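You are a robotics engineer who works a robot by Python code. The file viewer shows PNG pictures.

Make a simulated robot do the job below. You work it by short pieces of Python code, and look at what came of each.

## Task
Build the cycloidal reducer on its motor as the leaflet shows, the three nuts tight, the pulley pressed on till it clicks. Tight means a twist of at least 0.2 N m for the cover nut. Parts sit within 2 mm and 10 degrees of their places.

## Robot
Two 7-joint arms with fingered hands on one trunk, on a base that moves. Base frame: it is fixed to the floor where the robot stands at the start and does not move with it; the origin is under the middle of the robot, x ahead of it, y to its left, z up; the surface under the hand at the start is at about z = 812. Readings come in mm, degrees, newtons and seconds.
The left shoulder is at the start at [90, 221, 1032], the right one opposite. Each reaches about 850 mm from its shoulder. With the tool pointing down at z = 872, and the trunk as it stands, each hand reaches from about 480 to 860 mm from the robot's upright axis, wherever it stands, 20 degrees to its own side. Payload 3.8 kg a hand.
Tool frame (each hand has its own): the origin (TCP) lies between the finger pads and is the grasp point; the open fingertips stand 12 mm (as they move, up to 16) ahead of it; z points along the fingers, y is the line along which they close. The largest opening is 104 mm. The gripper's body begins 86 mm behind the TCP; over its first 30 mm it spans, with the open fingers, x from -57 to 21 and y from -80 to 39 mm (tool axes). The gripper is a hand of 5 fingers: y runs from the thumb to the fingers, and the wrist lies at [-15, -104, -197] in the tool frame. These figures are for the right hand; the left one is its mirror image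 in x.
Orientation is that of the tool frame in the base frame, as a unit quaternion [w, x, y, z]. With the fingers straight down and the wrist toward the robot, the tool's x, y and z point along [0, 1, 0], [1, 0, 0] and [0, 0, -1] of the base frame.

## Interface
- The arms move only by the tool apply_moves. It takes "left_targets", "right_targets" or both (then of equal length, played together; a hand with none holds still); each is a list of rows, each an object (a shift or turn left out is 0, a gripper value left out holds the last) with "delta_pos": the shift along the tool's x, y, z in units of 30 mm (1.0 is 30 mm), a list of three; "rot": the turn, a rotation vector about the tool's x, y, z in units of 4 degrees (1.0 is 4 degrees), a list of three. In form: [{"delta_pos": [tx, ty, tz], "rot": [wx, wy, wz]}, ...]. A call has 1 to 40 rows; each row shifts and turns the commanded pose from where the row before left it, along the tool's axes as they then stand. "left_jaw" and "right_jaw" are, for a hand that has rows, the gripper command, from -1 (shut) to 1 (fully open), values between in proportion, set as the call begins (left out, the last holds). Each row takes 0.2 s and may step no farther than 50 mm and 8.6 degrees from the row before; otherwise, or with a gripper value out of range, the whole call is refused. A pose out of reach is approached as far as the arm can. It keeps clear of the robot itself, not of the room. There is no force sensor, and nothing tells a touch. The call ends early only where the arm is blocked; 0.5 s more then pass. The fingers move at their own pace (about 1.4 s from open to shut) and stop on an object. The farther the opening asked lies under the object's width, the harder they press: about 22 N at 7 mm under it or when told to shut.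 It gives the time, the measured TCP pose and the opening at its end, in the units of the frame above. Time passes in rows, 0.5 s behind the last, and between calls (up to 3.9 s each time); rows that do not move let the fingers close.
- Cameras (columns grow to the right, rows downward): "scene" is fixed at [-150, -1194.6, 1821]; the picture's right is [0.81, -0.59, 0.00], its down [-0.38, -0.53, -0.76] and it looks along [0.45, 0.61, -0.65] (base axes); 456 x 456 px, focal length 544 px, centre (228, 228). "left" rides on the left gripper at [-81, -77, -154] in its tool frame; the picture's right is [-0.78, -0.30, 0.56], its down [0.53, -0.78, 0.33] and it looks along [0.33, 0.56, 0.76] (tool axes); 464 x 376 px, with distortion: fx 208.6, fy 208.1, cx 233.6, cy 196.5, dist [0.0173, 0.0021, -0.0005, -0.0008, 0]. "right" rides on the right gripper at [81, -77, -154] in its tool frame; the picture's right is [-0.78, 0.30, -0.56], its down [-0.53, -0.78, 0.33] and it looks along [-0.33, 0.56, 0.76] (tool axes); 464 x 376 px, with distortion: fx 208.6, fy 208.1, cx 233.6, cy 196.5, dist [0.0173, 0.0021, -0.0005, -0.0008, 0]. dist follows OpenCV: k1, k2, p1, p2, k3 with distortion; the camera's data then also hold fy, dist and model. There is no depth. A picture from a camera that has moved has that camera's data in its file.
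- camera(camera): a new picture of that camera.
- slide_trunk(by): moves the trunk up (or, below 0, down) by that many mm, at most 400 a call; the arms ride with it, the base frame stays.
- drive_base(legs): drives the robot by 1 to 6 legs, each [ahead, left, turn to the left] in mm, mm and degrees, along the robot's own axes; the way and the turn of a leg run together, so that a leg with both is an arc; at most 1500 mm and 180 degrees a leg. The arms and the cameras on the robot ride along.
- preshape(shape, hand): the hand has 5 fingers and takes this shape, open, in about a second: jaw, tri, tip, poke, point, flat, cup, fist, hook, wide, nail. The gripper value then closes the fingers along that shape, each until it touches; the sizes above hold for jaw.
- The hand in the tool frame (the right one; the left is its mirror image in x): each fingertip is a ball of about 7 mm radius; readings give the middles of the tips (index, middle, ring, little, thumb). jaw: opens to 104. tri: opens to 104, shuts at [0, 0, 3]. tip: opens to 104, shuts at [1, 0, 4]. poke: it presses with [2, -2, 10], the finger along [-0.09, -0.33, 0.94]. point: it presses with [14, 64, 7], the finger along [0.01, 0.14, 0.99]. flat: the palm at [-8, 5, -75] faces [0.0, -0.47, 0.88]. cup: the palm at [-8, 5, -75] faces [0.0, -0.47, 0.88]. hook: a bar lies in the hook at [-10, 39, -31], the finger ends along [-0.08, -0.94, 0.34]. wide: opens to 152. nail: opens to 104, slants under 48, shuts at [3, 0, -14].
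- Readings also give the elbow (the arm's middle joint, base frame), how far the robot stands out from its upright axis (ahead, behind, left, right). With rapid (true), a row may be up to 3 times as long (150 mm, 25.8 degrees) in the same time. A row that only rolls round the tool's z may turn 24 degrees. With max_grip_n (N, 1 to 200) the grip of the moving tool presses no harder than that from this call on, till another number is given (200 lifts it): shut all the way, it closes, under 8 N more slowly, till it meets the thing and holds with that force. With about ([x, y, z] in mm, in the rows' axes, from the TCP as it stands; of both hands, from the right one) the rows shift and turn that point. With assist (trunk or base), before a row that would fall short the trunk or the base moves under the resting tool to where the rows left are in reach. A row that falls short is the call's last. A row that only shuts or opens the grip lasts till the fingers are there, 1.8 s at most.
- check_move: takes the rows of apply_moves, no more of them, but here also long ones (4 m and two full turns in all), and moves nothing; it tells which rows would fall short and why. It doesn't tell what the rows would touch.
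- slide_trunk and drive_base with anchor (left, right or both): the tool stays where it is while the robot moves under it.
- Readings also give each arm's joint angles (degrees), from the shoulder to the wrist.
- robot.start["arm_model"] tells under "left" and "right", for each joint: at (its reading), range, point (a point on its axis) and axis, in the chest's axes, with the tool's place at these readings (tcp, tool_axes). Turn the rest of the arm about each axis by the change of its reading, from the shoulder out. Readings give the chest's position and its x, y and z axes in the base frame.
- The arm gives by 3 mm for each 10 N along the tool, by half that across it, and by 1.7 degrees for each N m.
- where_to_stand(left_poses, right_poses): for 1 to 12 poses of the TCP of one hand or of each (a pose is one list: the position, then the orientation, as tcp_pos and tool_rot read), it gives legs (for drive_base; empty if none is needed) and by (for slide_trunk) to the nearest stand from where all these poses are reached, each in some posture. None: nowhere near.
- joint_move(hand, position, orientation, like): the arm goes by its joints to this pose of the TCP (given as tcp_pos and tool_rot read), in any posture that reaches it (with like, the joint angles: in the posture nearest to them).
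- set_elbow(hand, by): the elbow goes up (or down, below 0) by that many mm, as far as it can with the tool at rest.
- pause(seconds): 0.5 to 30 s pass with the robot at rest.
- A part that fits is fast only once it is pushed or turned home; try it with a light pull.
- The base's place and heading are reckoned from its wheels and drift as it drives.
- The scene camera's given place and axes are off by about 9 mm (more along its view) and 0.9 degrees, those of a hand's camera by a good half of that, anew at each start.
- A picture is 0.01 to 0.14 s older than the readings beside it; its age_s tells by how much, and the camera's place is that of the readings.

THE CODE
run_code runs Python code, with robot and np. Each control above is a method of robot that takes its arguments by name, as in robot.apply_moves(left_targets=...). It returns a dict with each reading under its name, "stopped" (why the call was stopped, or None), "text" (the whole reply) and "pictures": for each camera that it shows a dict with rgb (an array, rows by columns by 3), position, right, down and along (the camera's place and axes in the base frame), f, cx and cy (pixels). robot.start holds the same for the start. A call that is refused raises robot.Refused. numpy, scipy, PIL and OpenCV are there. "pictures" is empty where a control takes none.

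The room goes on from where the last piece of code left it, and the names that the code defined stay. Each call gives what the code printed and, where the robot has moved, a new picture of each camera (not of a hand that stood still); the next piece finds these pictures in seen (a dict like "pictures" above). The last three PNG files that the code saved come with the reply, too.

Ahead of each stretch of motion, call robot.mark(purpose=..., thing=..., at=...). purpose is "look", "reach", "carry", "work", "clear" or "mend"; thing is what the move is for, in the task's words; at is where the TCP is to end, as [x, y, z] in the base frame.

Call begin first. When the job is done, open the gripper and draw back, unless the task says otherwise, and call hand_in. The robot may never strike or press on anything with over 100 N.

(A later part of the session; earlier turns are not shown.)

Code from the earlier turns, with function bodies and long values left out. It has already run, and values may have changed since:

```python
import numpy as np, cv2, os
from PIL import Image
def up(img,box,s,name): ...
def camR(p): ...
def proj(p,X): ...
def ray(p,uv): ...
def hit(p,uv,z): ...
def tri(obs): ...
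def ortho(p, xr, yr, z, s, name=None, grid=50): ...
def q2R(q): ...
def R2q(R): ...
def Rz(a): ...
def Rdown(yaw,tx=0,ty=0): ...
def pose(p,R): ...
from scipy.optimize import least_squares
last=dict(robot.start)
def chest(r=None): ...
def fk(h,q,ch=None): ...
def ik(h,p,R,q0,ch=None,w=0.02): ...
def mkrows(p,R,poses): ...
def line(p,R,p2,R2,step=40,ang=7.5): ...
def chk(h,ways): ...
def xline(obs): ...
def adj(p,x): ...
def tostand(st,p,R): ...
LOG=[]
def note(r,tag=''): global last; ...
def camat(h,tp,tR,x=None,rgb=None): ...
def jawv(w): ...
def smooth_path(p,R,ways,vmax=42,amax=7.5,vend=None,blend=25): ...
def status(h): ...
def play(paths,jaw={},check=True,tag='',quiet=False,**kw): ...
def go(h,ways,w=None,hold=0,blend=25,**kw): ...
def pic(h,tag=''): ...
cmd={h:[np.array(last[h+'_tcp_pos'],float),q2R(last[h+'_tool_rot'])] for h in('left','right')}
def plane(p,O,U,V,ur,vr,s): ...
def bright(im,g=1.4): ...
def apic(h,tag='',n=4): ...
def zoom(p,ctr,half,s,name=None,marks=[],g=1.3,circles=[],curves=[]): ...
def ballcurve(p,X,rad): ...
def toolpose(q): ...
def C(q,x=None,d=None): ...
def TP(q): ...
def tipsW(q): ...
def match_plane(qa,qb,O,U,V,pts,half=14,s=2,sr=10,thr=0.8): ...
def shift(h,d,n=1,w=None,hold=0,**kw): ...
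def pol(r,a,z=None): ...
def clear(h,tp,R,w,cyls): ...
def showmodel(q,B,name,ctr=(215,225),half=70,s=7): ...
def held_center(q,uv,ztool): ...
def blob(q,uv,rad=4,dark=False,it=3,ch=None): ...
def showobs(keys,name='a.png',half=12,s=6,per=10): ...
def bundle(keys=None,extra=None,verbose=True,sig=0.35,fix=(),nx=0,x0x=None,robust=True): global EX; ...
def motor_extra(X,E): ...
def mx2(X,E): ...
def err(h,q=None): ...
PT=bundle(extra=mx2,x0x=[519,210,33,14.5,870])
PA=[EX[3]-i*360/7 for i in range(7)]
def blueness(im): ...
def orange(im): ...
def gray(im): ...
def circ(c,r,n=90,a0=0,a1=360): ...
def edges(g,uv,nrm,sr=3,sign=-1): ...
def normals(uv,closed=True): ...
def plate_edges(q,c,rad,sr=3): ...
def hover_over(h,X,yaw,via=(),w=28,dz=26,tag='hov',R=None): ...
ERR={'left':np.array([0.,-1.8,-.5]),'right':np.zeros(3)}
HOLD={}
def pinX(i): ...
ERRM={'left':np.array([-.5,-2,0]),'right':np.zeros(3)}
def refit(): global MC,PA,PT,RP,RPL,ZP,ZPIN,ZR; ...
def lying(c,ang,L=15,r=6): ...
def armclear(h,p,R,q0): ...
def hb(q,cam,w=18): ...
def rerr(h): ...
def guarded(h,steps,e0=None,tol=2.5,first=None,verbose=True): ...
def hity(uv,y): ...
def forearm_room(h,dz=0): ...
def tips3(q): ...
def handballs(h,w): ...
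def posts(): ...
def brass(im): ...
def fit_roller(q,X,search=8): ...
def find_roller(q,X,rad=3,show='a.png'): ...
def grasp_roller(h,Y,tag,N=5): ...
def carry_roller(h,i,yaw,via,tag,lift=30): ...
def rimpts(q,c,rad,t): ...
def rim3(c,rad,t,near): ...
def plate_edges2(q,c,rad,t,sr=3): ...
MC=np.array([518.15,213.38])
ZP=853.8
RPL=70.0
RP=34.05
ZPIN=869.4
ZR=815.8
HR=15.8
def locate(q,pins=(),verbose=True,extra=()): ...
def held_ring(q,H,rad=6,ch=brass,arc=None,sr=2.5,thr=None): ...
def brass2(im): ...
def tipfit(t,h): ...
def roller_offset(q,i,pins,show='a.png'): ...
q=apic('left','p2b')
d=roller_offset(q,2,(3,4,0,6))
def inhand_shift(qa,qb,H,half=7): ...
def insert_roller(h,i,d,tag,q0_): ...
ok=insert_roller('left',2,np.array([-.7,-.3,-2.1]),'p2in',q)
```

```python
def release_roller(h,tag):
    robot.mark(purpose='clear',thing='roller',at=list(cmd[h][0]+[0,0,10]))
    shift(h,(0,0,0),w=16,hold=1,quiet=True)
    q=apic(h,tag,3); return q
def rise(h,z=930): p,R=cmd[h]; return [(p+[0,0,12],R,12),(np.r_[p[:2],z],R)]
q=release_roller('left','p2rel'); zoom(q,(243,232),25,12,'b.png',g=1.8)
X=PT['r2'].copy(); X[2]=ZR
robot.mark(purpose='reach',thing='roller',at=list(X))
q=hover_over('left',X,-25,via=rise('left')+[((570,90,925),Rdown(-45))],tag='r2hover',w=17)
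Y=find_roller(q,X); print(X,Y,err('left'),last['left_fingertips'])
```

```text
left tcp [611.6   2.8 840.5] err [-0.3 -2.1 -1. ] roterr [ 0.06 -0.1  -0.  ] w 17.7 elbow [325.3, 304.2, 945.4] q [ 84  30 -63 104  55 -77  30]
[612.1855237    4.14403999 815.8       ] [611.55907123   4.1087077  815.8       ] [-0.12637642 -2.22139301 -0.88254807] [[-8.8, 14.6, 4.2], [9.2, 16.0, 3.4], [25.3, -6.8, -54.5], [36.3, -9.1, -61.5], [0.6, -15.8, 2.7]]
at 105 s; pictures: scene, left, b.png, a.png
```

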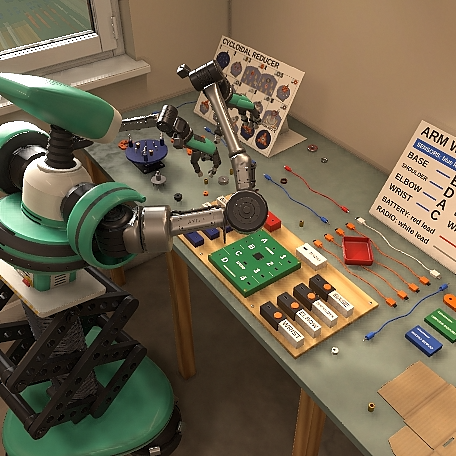

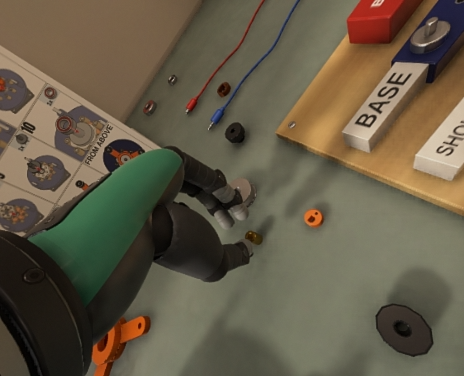

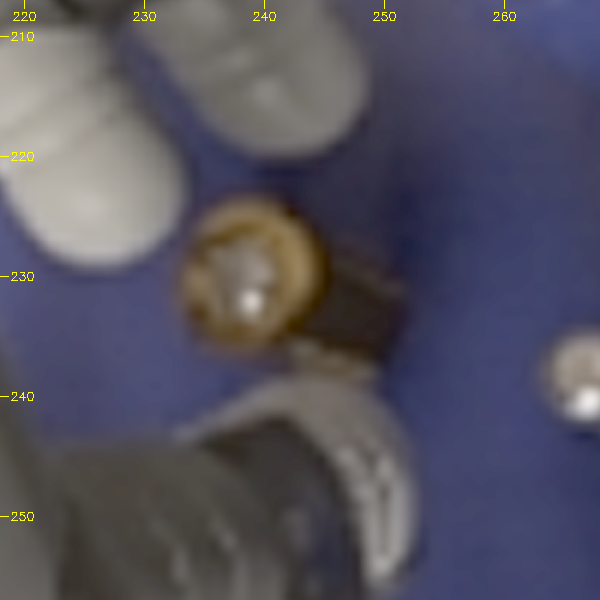

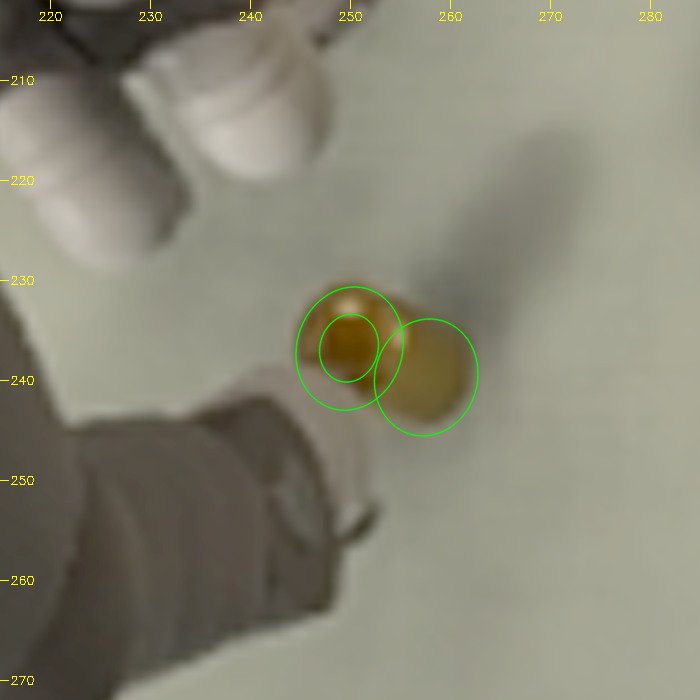

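```python
done={5,2}
PINCH={'left':np.array([0.6,0.6,0]),'right':np.array([-0.6,0.6,0])}
def grasp_roller(h,Y,tag,N=5,w=None):
    R=cmd[h][1]; e=err(h)
    tgt=np.r_[Y[:2],Y[2]-0.8]-R@PINCH[h]-e
    go(h,[(tgt,R,15)],hold=1,w=w)
    q=apic(h,tag+'g'); Y=find_roller(q,Y,show=None); tp,Rm=TP(q); z1=tp[2]
    d=np.r_[Y[:2],Y[2]-0.8]-(tp+Rm@PINCH[h]); print('offset before closing',d.round(1))
    if np.abs(d).max()>5: print('too far, not closing'); return None
    d=np.where(np.abs(d)>[1.2,1.2,1.6],d,0)
    shift(h,d,w=0,hold=4,max_grip_n=N)
    q=apic(h,tag+'h'); tp,Rm=TP(q); zt=(tp[2]+z1+d[2])/2-Y[2]
    t=last[h+'_fingertips']; H2=tipfit(t,h)
    H1,e,res=held_ring(q,np.r_[H2[:2],zt],ch=brass2,arc=(-20,115) if h=='left' else (65,200)); H1[:2]-=np.array([.3 if h=='left' else -.3,.3])
    HOLD[h]=H1.copy(); HOLD[h][:2]=.7*H1[:2]+.3*H2[:2]
    print('ring',H1.round(2),res.round(2),'tipfit',H2.round(2),'tips',t[0],t[1],t[4])
    top=tp+Rm@HOLD[h]; zoom(q,top,22,14,'b.png',circles=[(top,6),(top,3.3),(top-[0,0,HR],6)],g=1.7)
    return np.linalg.norm(H1[:2]-H2[:2])<2 and 10.3<H2[2]<13.5
ok=grasp_roller('left',Y,'r2',w=25)
if ok:
    q=carry_roller('left',4,-12,[((570,90,925),Rdown(-20))],'p4')
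    d=roller_offset(q,4,(3,0,1))
```

```text
left tcp [610.1   5.5 815.3] err [-0.8 -0.5 -0.6] roterr [ 0.06 -0.1  -0.  ] w 25.4 elbow [318.1, 309.5, 932.1] q [ 81  30 -64 104  52 -74  30]
offset before closing [-0.4 -1.5 -0.7]
left tcp [609.8   2.7 815.3] err [-1.1 -1.8 -0.6] roterr [ 0.06 -0.1  -0.  ] w 5.1 elbow [318.1, 309.5, 932.1] q [ 81  30 -64 104  52 -74  31]
ring [ 0.84  0.84 -0.5 ] 0.1 tipfit [ 0.71 -0.21 11.6 ] tips [-8.3, 7.1, 4.1] [8.9, 8.0, 4.1] [-0.9, -11.7, 3.0]
left tcp [483.2 221.5 891.3] err [-1.2 -0.2  0.6] roterr [-0.06  0.25 -0.18] w 6.6 elbow [119.9, 434.0, 1008.3] q [ 72  80 -43 131  77 -70  28]
ring [ 0.59 -0.02 -0.5 ] 0.18 tips [ 0.23 -0.52 12.16] loc [-0.4 -0.   0.  -0.  -0.1  0. ] | to pin [ 1.98 -0.37 -5.95]
at 110 s; pictures: scene, left, b.png, a.png
```

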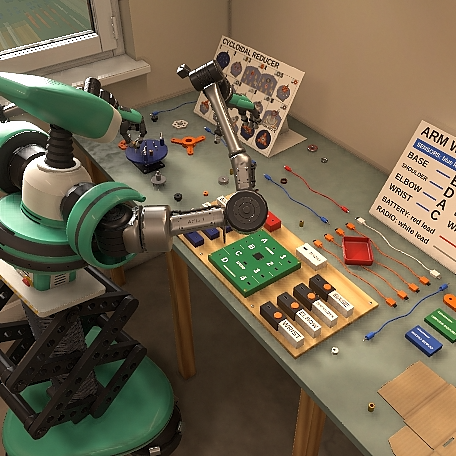

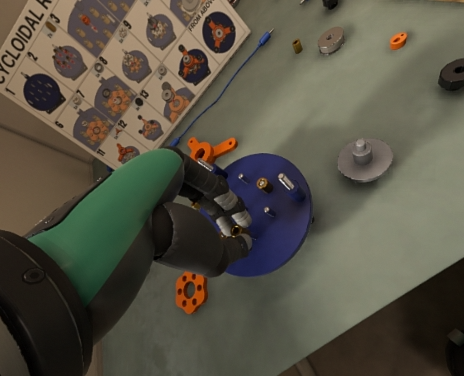

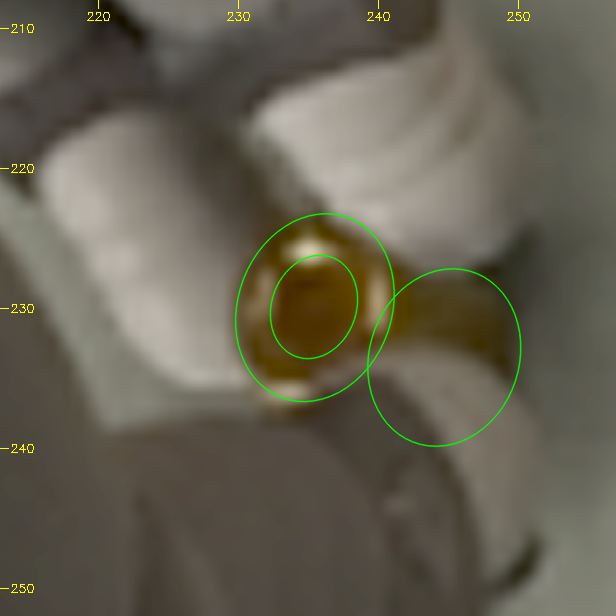

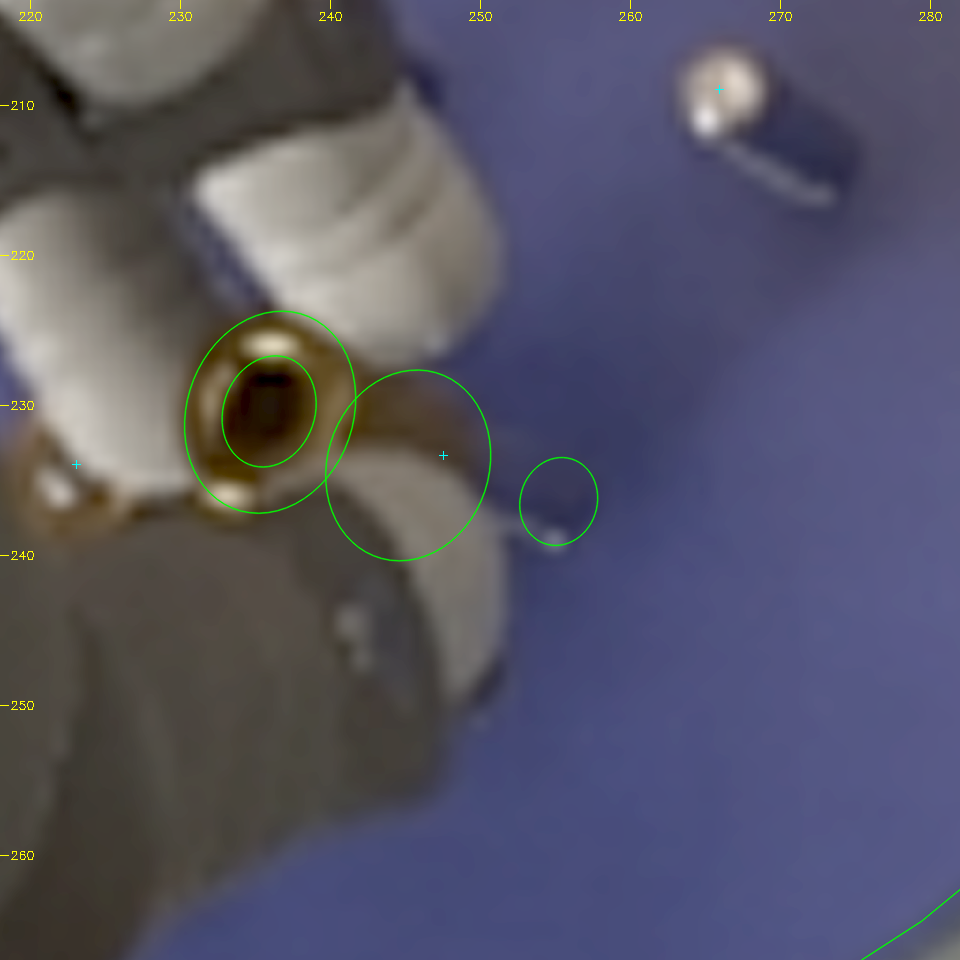

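```python
_ro=roller_offset
def roller_offset(q,i,pins,show='a.png'):
    d=_ro(q,i,pins,show); tp,R=TP(q); HOLD[q['hand']]=R.T@(pinX(i)-d-tp)-[0,0,HR]; return d
def place_roller(h,i,d,pins,tag):
    shift(h,np.r_[d[:2],d[2]+1.8],n=2,hold=0,quiet=True)
    q=apic(h,tag+'b'); d=roller_offset(q,i,pins,'b.png')
    if np.linalg.norm(d[:2])>1.6:
        shift(h,np.r_[d[:2]*.85,0],quiet=True); q=apic(h,tag+'c'); d=roller_offset(q,i,pins,'b.png')
        if np.linalg.norm(d[:2])>1.6: return False
    return insert_roller(h,i,np.r_[d[:2]*.8,d[2]],tag+'in',q)
d=roller_offset(q,4,(3,1),None)
ok=place_roller('left',4,d,(3,1),'p4'); print(ok)
```

```text
ring [ 0.59 -0.02 -0.5 ] 0.18 tips [ 0.23 -0.52 12.16] loc [-0.4 -0.   0.1 -0.  -0.1  0. ] | to pin [ 1.99 -0.38 -6.  ]
ring [ 0.57 -0.02 -0.5 ] 0.27 tips [ 0.23 -0.52 12.16] loc [ 0.1  0.1  0.8 -0.  -0.1  0. ] | to pin [-1.77  0.69 -2.3 ]
ring [ 0.54  0.02 -0.5 ] 0.23 tips [ 0.23 -0.52 12.16] loc [-0.5  0.3  0.  -0.  -0.   0. ] | to pin [ 0.13 -0.5  -2.64]
started: in-hand shift px [-0.2  0. ] 0.97 bottom-pin [ 0.4  0.3 -2.9] err [ 0.6 -0.2  1.7]
down: in-hand shift px [ 0.2 -0.2] 0.87 bottom-pin [-0.8 -0.6 -9.7] err [-1.1 -2.2  0.1]
True
at 113 s; pictures: scene, left, b.png, a.png
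```

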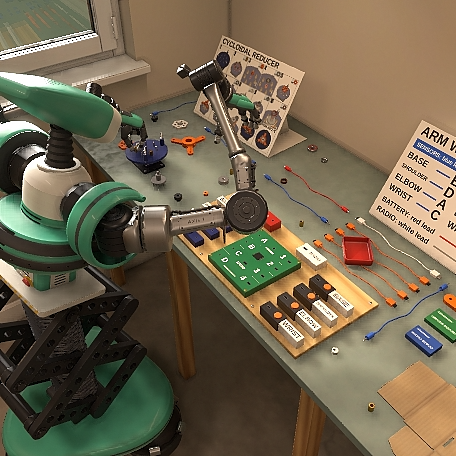

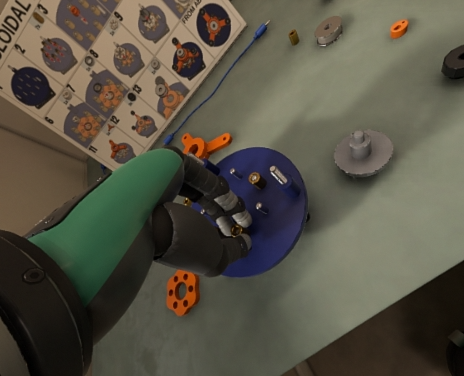

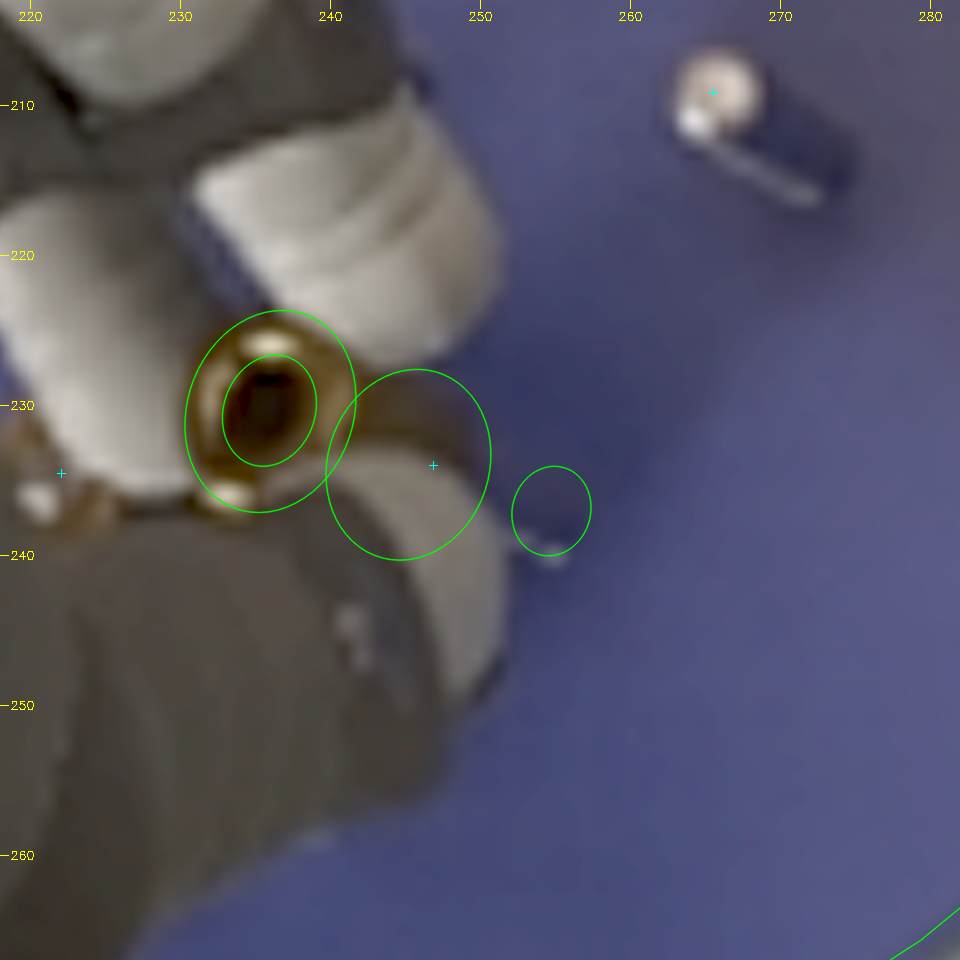

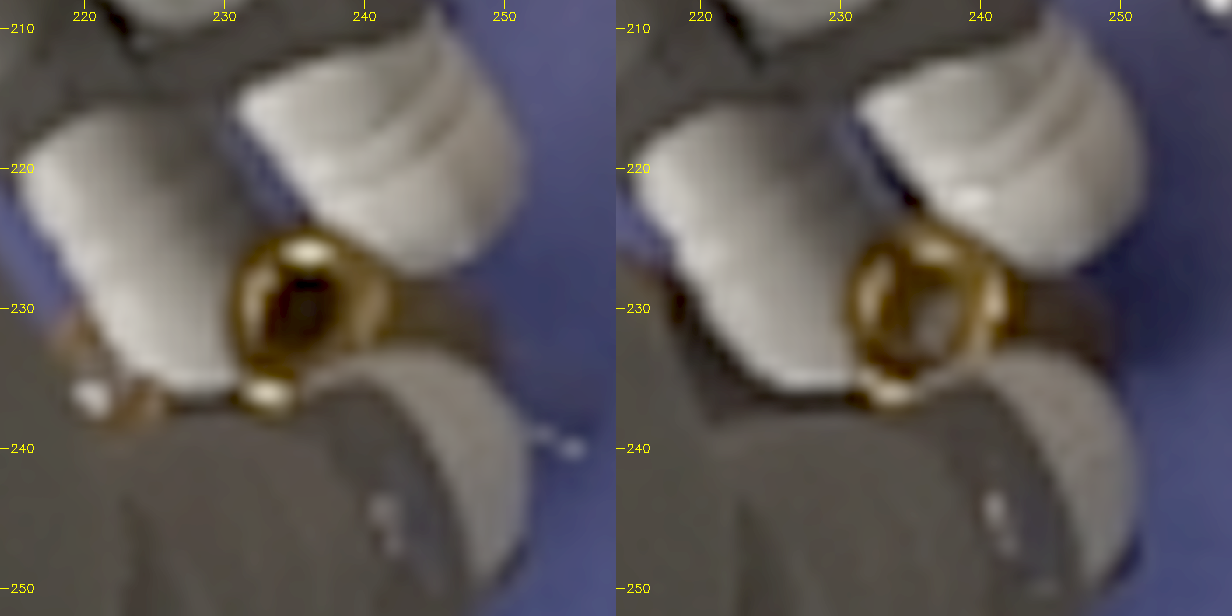

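```python
byt=lambda t:[a for a in LOG if a['tag']==t][-1]
obs=[]
for t in('p1y','ly1','n1','p2'):
    a=byt(t); Y=fit_roller(a,np.array([625,285,ZR]),16); print(t,Y.round(1)); obs.append(Y)
X=np.median(obs,0)
print(chk('left',[(X+[0,0,60],Rdown(55)),(X,Rdown(55)),(pinX(0)+[0,0,60],Rdown(50)),(pinX(0)+[0,0,6],Rdown(50))]).split('\n')[0])
for p_,y in((X,55),(pinX(0)+[0,0,6],50)):
    qq,e,el=ik('left',p_,Rdown(y),np.array(last['left_joint angles'])); print(qq.round(),e,el.round())
cy=posts()+[(pinX(b),6 if b in(2,4,5) else 3,ZP+16) for b in range(1,7)]+[(MC,3,ZP+16)]
print({y:round(clear('left',pol(RP,PA[0],ZP+22),Rdown(y),16,cy),1) for y in list(range(-110,-65,5))+list(range(40,81,5))})
```

```text
p1y [657.5 281.8 815.8]
bore blob far from silhouette [258.25333478 354.87683902] [260.89193605 354.5055291 ]
ly1 [647.8 285.3 815.8]
bore blob far from silhouette [276.39116774 348.63911668] [279.43659971 348.42177396]
n1 [650.  286.2 815.8]
bore blob far from silhouette [183.60130989 351.84607058] [180.59183545 351.51827939]
p2 [650.8 282.8 815.8]
every row is in reach
[ 83.  41. -61.  89.  34. -98.  80.] 0.011890034287148346 [289. 351. 951.]
[  83.   48.  -57.  117.   43. -113.   87.] 0.011842847634229756 [261. 377. 963.]
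{-110: np.float64(2.7), -105: np.float64(2.5), -100: np.float64(2.5), -95: np.float64(2.5), -90: np.float64(2.5), -85: np.float64(2.3), -80: np.float64(1.8), -75: np.float64(1.7), -70: np.float64(0.2), 40: np.float64(-0.5), 45: np.float64(1.2), 50: np.float64(2.8), 55: np.float64(4.3), 60: np.float64(4.4), 65: np.float64(4.3), 70: np.float64(3.9), 75: np.float64(3.7), 80: np.float64(3.6)}
at 113 s; pictures: scene
```

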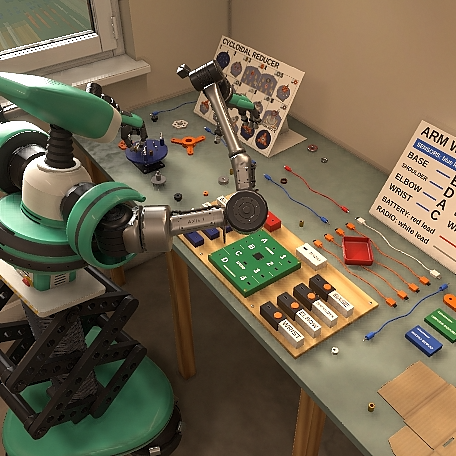

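```python
def brass(im):
    im=im.astype(float); s=im.sum(2)+30
    return (im[...,0]-im[...,2])/s*np.clip(((im[...,1]+2)/(im[...,0]+2)-0.52)/0.08,0,1)
obs=[]
for t in('p1y','ly1','n1','p2'):
    a=byt(t); Y=fit_roller(a,np.array([625,285,ZR]),16); print(t,Y.round(1)); obs.append(Y)
X=np.median(obs,0)
for y in(53,57,60): print(y,chk('left',[(X+[0,0,60],Rdown(y)),(X,Rdown(y)),(pinX(0)+[0,0,60],Rdown(y)),(pinX(0)+[0,0,6],Rdown(y))]).split('\n')[0])
```

```text
p1y [621.9 288.6 815.8]
ly1 [621.7 288.7 815.8]
n1 [621.5 288.3 815.8]
p2 [621.5 288.5 815.8]
53 every row is in reach
57 every row is in reach
60 every row is in reach
at 113 s; pictures: scene
```

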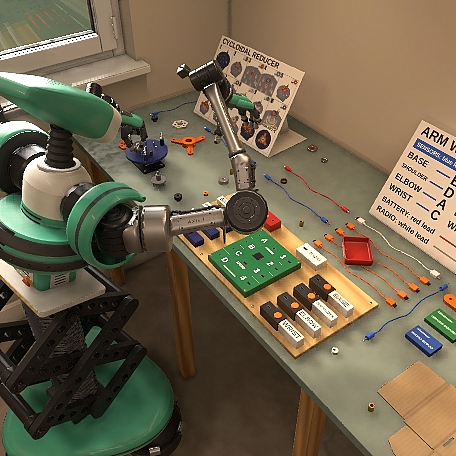

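```python
q=release_roller('left','p4rel'); zoom(q,(243,232),25,12,'c.png',g=1.8); done={2,4,5}
robot.mark(purpose='reach',thing='roller',at=list(X))
ERR['left']=np.array([0,-1.3,0.])
q=hover_over('left',X,55,via=rise('left')+[((600,275,925),Rdown(45))],tag='r5hover',w=17)
Y=find_roller(q,X); print(X,Y,err('left'))
```

```text
left tcp [620.5 289.4 841.1] err [-1.1 -0.4 -0.7] roterr [ 0.36  0.01 -0.02] w 17.1 elbow [273.5, 369.0, 959.2] q [  83   46  -59   98   38 -102   80]
[621.61469183 288.52952656 815.8       ] [620.55712649 288.29903502 815.8       ] [-1.18174324  0.40471731 -1.53471401]
at 117 s; pictures: scene, left, c.png, a.png
```

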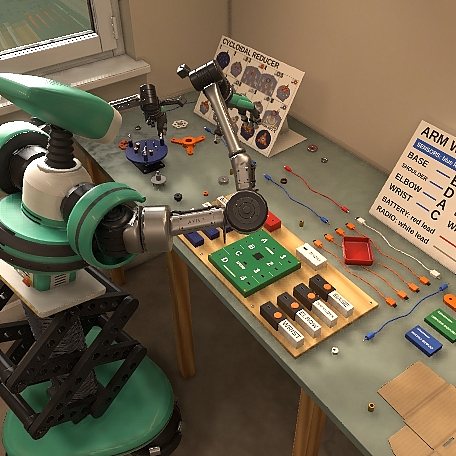

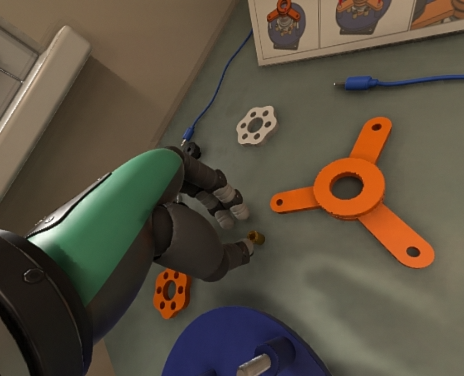

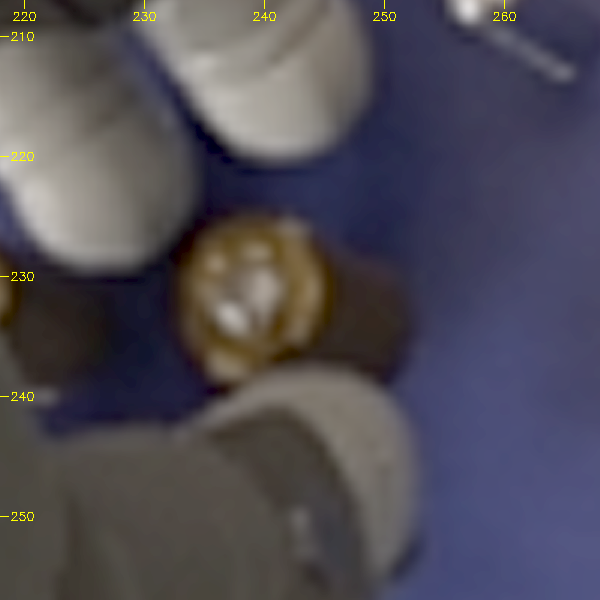

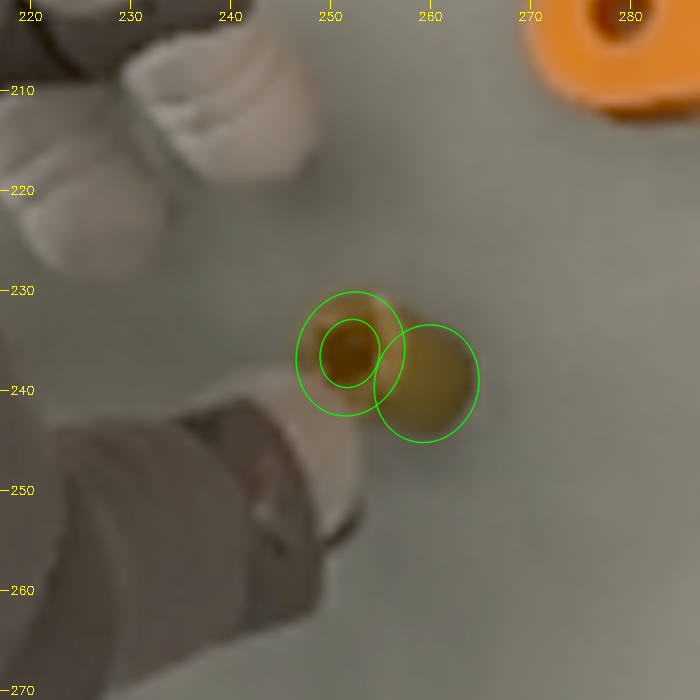

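```python
ok=grasp_roller('left',Y,'r5',w=25)
if ok:
    p,R=cmd['left']
    q=carry_roller('left',0,57,[(np.r_[p[:2]+[-5,-5],928],Rdown(57))],'p0')
    d=roller_offset(q,0,(1,))
```

```text
left tcp [620.5 286.7 816.5] err [-1.4 -0.4 -0. ] roterr [ 0.36  0.01 -0.02] w 24.7 elbow [269.6, 372.4, 953.0] q [  81   46  -60   97   36 -100   82]
offset before closing [-0.9  0.5 -1.6]
left tcp [621.1 286.1 814.9] err [-0.8 -1.  -0. ] roterr [ 0.36  0.01 -0.02] w 4.4 elbow [268.3, 367.4, 948.5] q [  81   46  -60   98   36 -100   82]
ring [ 0.27  0.42 -0.81] 0.08 tipfit [ 0.65 -0.19 11.86] tips [-9.2, 6.4, 4.1] [9.5, 7.7, 4.0] [-0.4, -12.0, 2.6]
left tcp [550.5 222.1 889.9] err [-1.1  1.  -0.5] roterr [-0.04  0.25  0.01] w 3.2 elbow [265.1, 385.1, 1037.7] q [ 106   51  -80  114   57 -109  101]
ring [ 0.35  0.39 -0.81] 0.19 tips [-0.11 -0.56 11.45] loc [ 1.  -0.2 -0.1 -0.   0.   0. ] | to pin [-0.24 -1.59 -5.51]
at 122 s; pictures: scene, left, b.png, a.png
```

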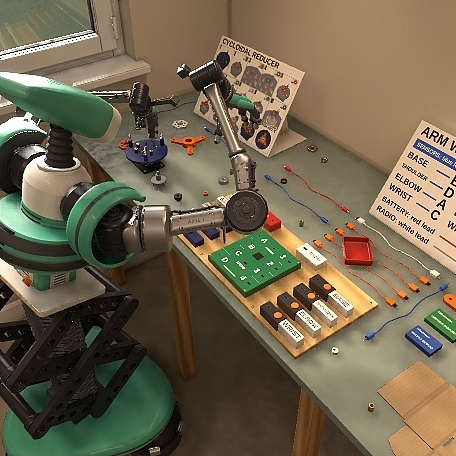

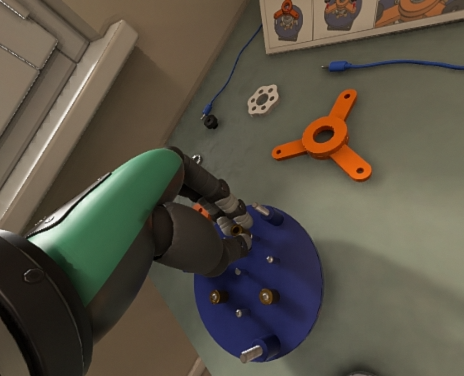

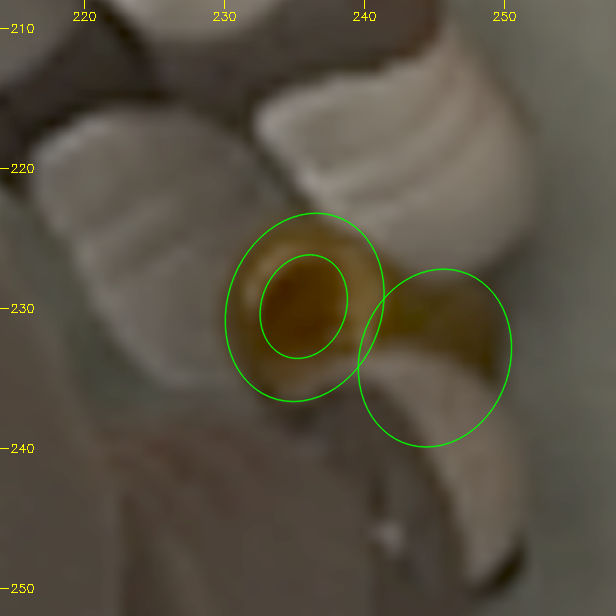

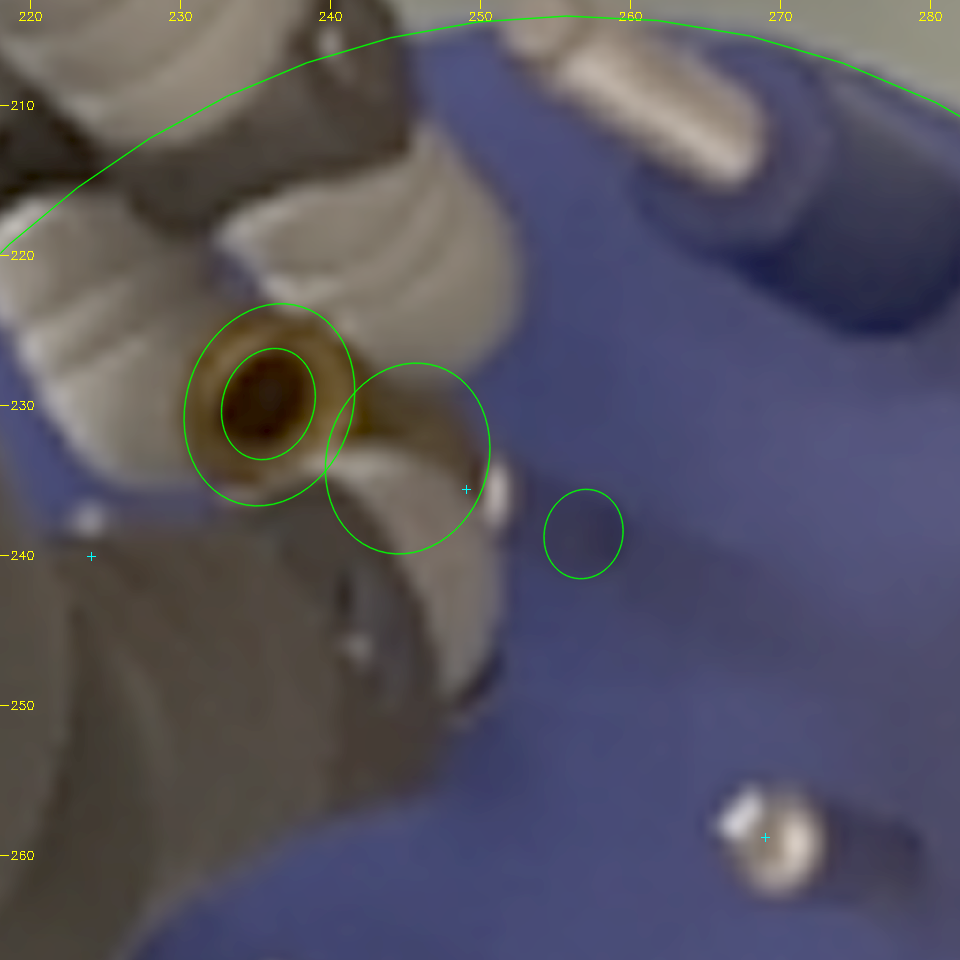

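```python
ok=place_roller('left',0,d,(1,),'p0'); print(ok,last['left_fingertips'])
```

```text
ring [ 0.45  0.37 -0.81] 0.16 tips [-0.11 -0.56 11.45] loc [ 0.8 -0.1  0.1  0.   0.1  0. ] | to pin [ 0.4  -0.08 -1.28]
started: in-hand shift px [ 0.  -0.2] 0.99 bottom-pin [-0.1 -0.6 -2.7] err [-1.2 -0.1 -0.7]
down: in-hand shift px [-0.2 -0.2] 0.87 bottom-pin [-0.  -0.5 -8.8] err [0.5 0.4 1.2]
True [[-9.2, 6.4, 4.1], [7.6, 7.9, 3.6], [25.4, -5.8, -64.2], [35.6, -5.4, -69.0], [0.1, -11.1, 1.8]]
at 125 s; pictures: scene, left, b.png, a.png
```

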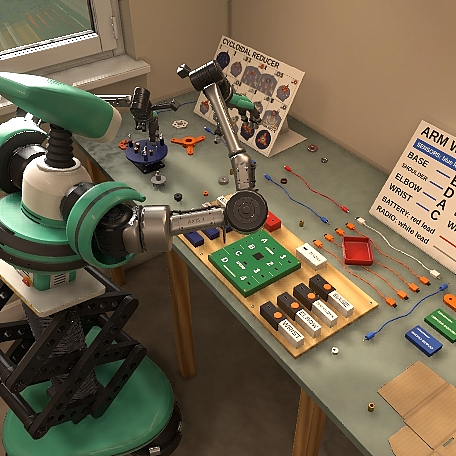

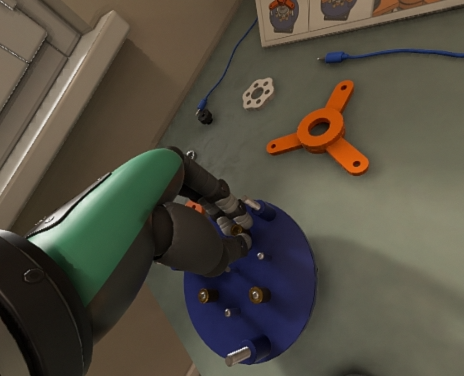

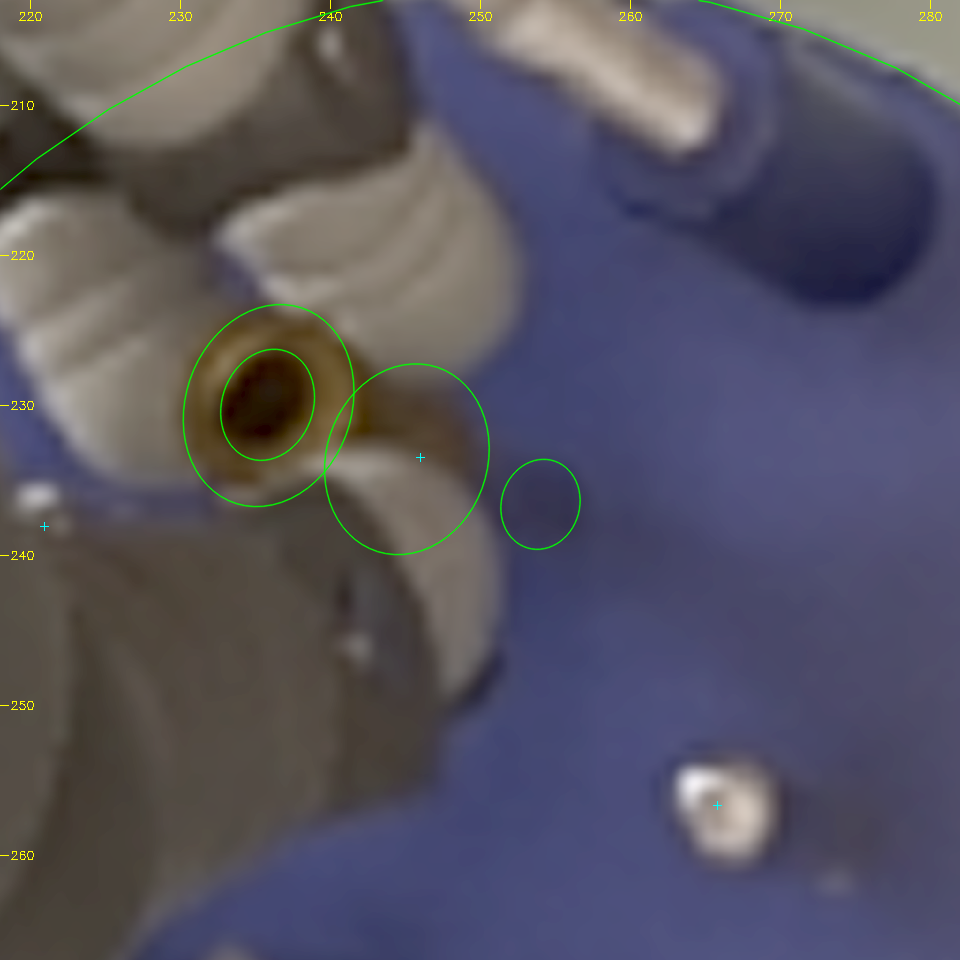

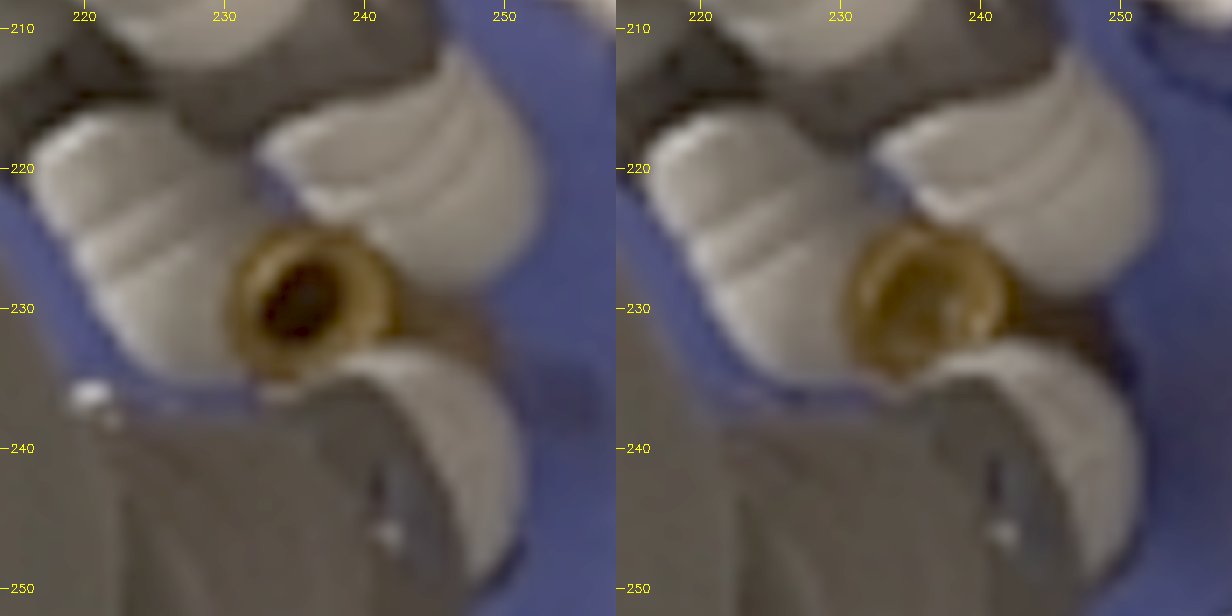

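```python
q=release_roller('left','p0rel'); zoom(q,(243,232),25,12,'c.png',g=1.8); done={0,2,4,5}
X=PT['r3'].copy(); X[2]=ZR
robot.mark(purpose='reach',thing='roller',at=list(X))
q=hover_over('left',X,-25,via=rise('left')+[((600,150,930),Rdown(30))],tag='r3hover',w=17)
Y=find_roller(q,X); print(X,Y,err('left'))
if np.linalg.norm(Y-X)<3:
    ok=grasp_roller('left',Y,'r3',w=25)
```

```text
left tcp [706.6  -1.9 844.8] err [-2.7 -1.5  3. ] roterr [ 0.12 -0.19  0.09] w 16.8 elbow [364.8, 264.4, 1016.0] q [103  20 -83  76  71 -60  23]
[709.28510387  -1.70367409 815.8       ] [709.10424955  -1.64643433 815.8       ] [-2.63260546 -1.29766827  1.87489982]
left tcp [710.2  -2.2 813.2] err [-0.7 -1.6  0.1] roterr [ 0.12 -0.19  0.09] w 24.2 elbow [366.1, 259.4, 1001.6] q [100  20 -84  74  69 -58  23]
offset before closing [-2.1 -0.4  1.7]
left tcp [ 7.081e+02 -1.000e-01  8.152e+02] err [-0.7  0.5  0.4] roterr [ 0.12 -0.19  0.09] w 2.7 elbow [364.4, 265.1, 1004.9] q [100  20 -84  75  69 -58  24]
ring [ 1.55  2.35 -0.64] 0.08 tipfit [ 0.78  1.06 11.5 ] tips [-9.3, 6.6, 3.4] [9.1, 9.0, 4.4] [-0.1, -10.4, 4.0]
at 133 s; pictures: scene, left, c.png, a.png, b.png
```

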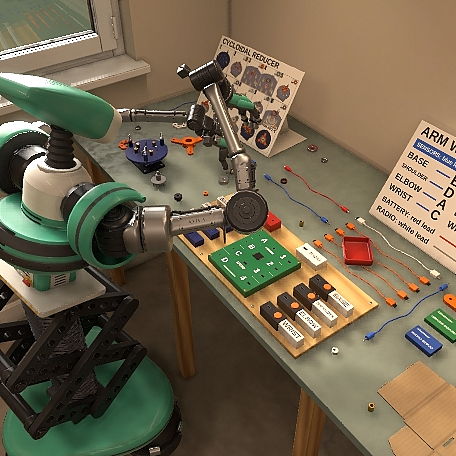

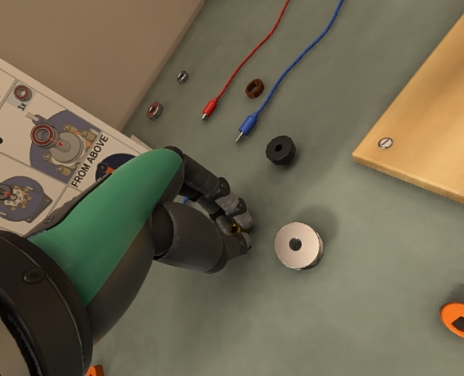

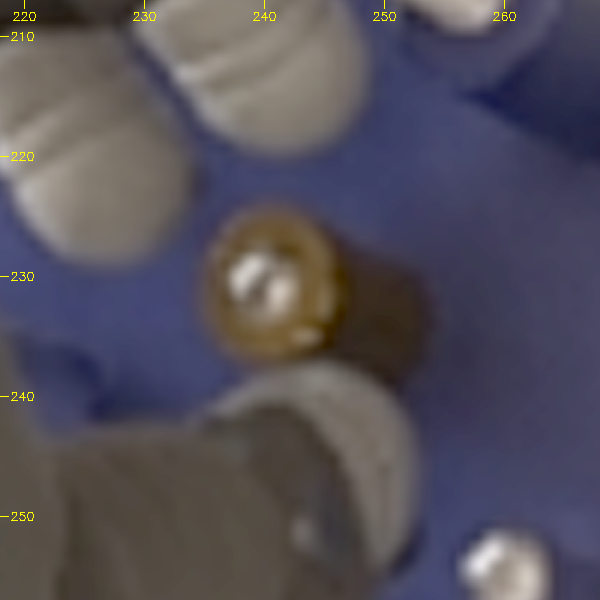

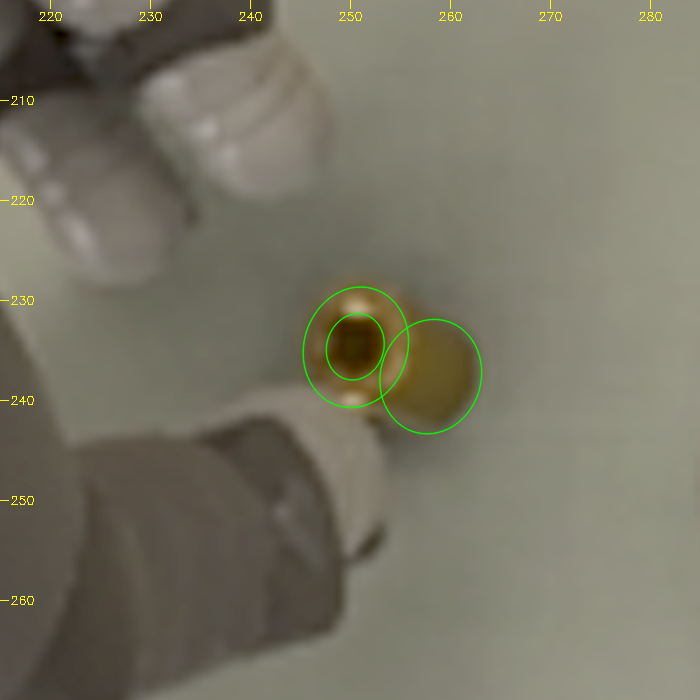

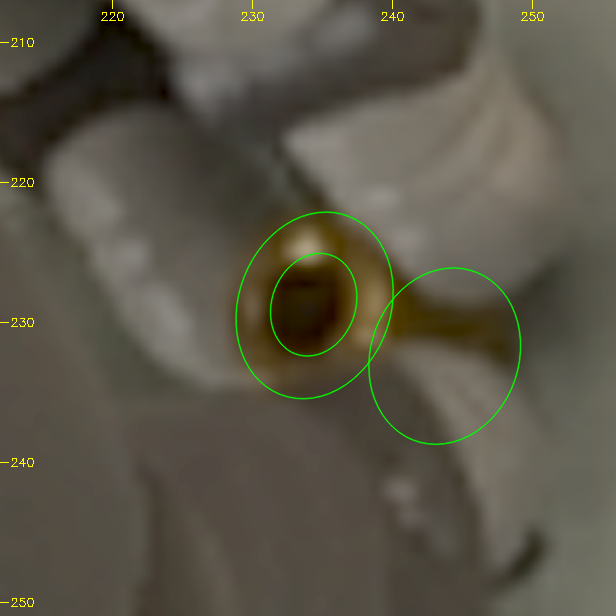

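```python
HOLD['left']=np.array([1.0,1.7,-1.3])
ERRM['left']=np.array([-.5,-1.,0.])
q=carry_roller('left',1,-55,[((620,100,925),Rdown(-45))],'p1')
d=roller_offset(q,1,(3,6))
if np.linalg.norm(d[:2])<4: ok=place_roller('left',1,d,(3,6),'p1'); print(ok)
```

```text
left tcp [543.3 193.9 890. ] err [0.1 0.3 0.1] roterr [ 0.04  0.25 -0.09] w 1.7 elbow [200.8, 417.7, 1015.9] q [ 96  64 -68 105 105 -70 -27]
ring [ 1.    1.61 -1.3 ] 0.1 tips [ 1.2   0.87 11.34] loc [ 0.2  0.3  0.6  0.  -0.  -0. ] | to pin [-0.26 -1.05 -6.81]
ring [ 0.96  1.52 -1.3 ] 0.09 tips [ 1.2   0.87 11.34] loc [ 0.3  0.5  1.   0.   0.  -0. ] | to pin [-0.32  0.68 -2.14]
started: in-hand shift px [-0.4 -0.2] 0.99 bottom-pin [-0.6  0.3 -4.2] err [ 0.5 -0.   0.3]
down: in-hand shift px [-0.4 -0.4] 0.97 bottom-pin [-0.9  0.3 -9.3] err [ 0.1 -0.8 -1. ]
True
at 137 s; pictures: scene, left, b.png, a.png
```

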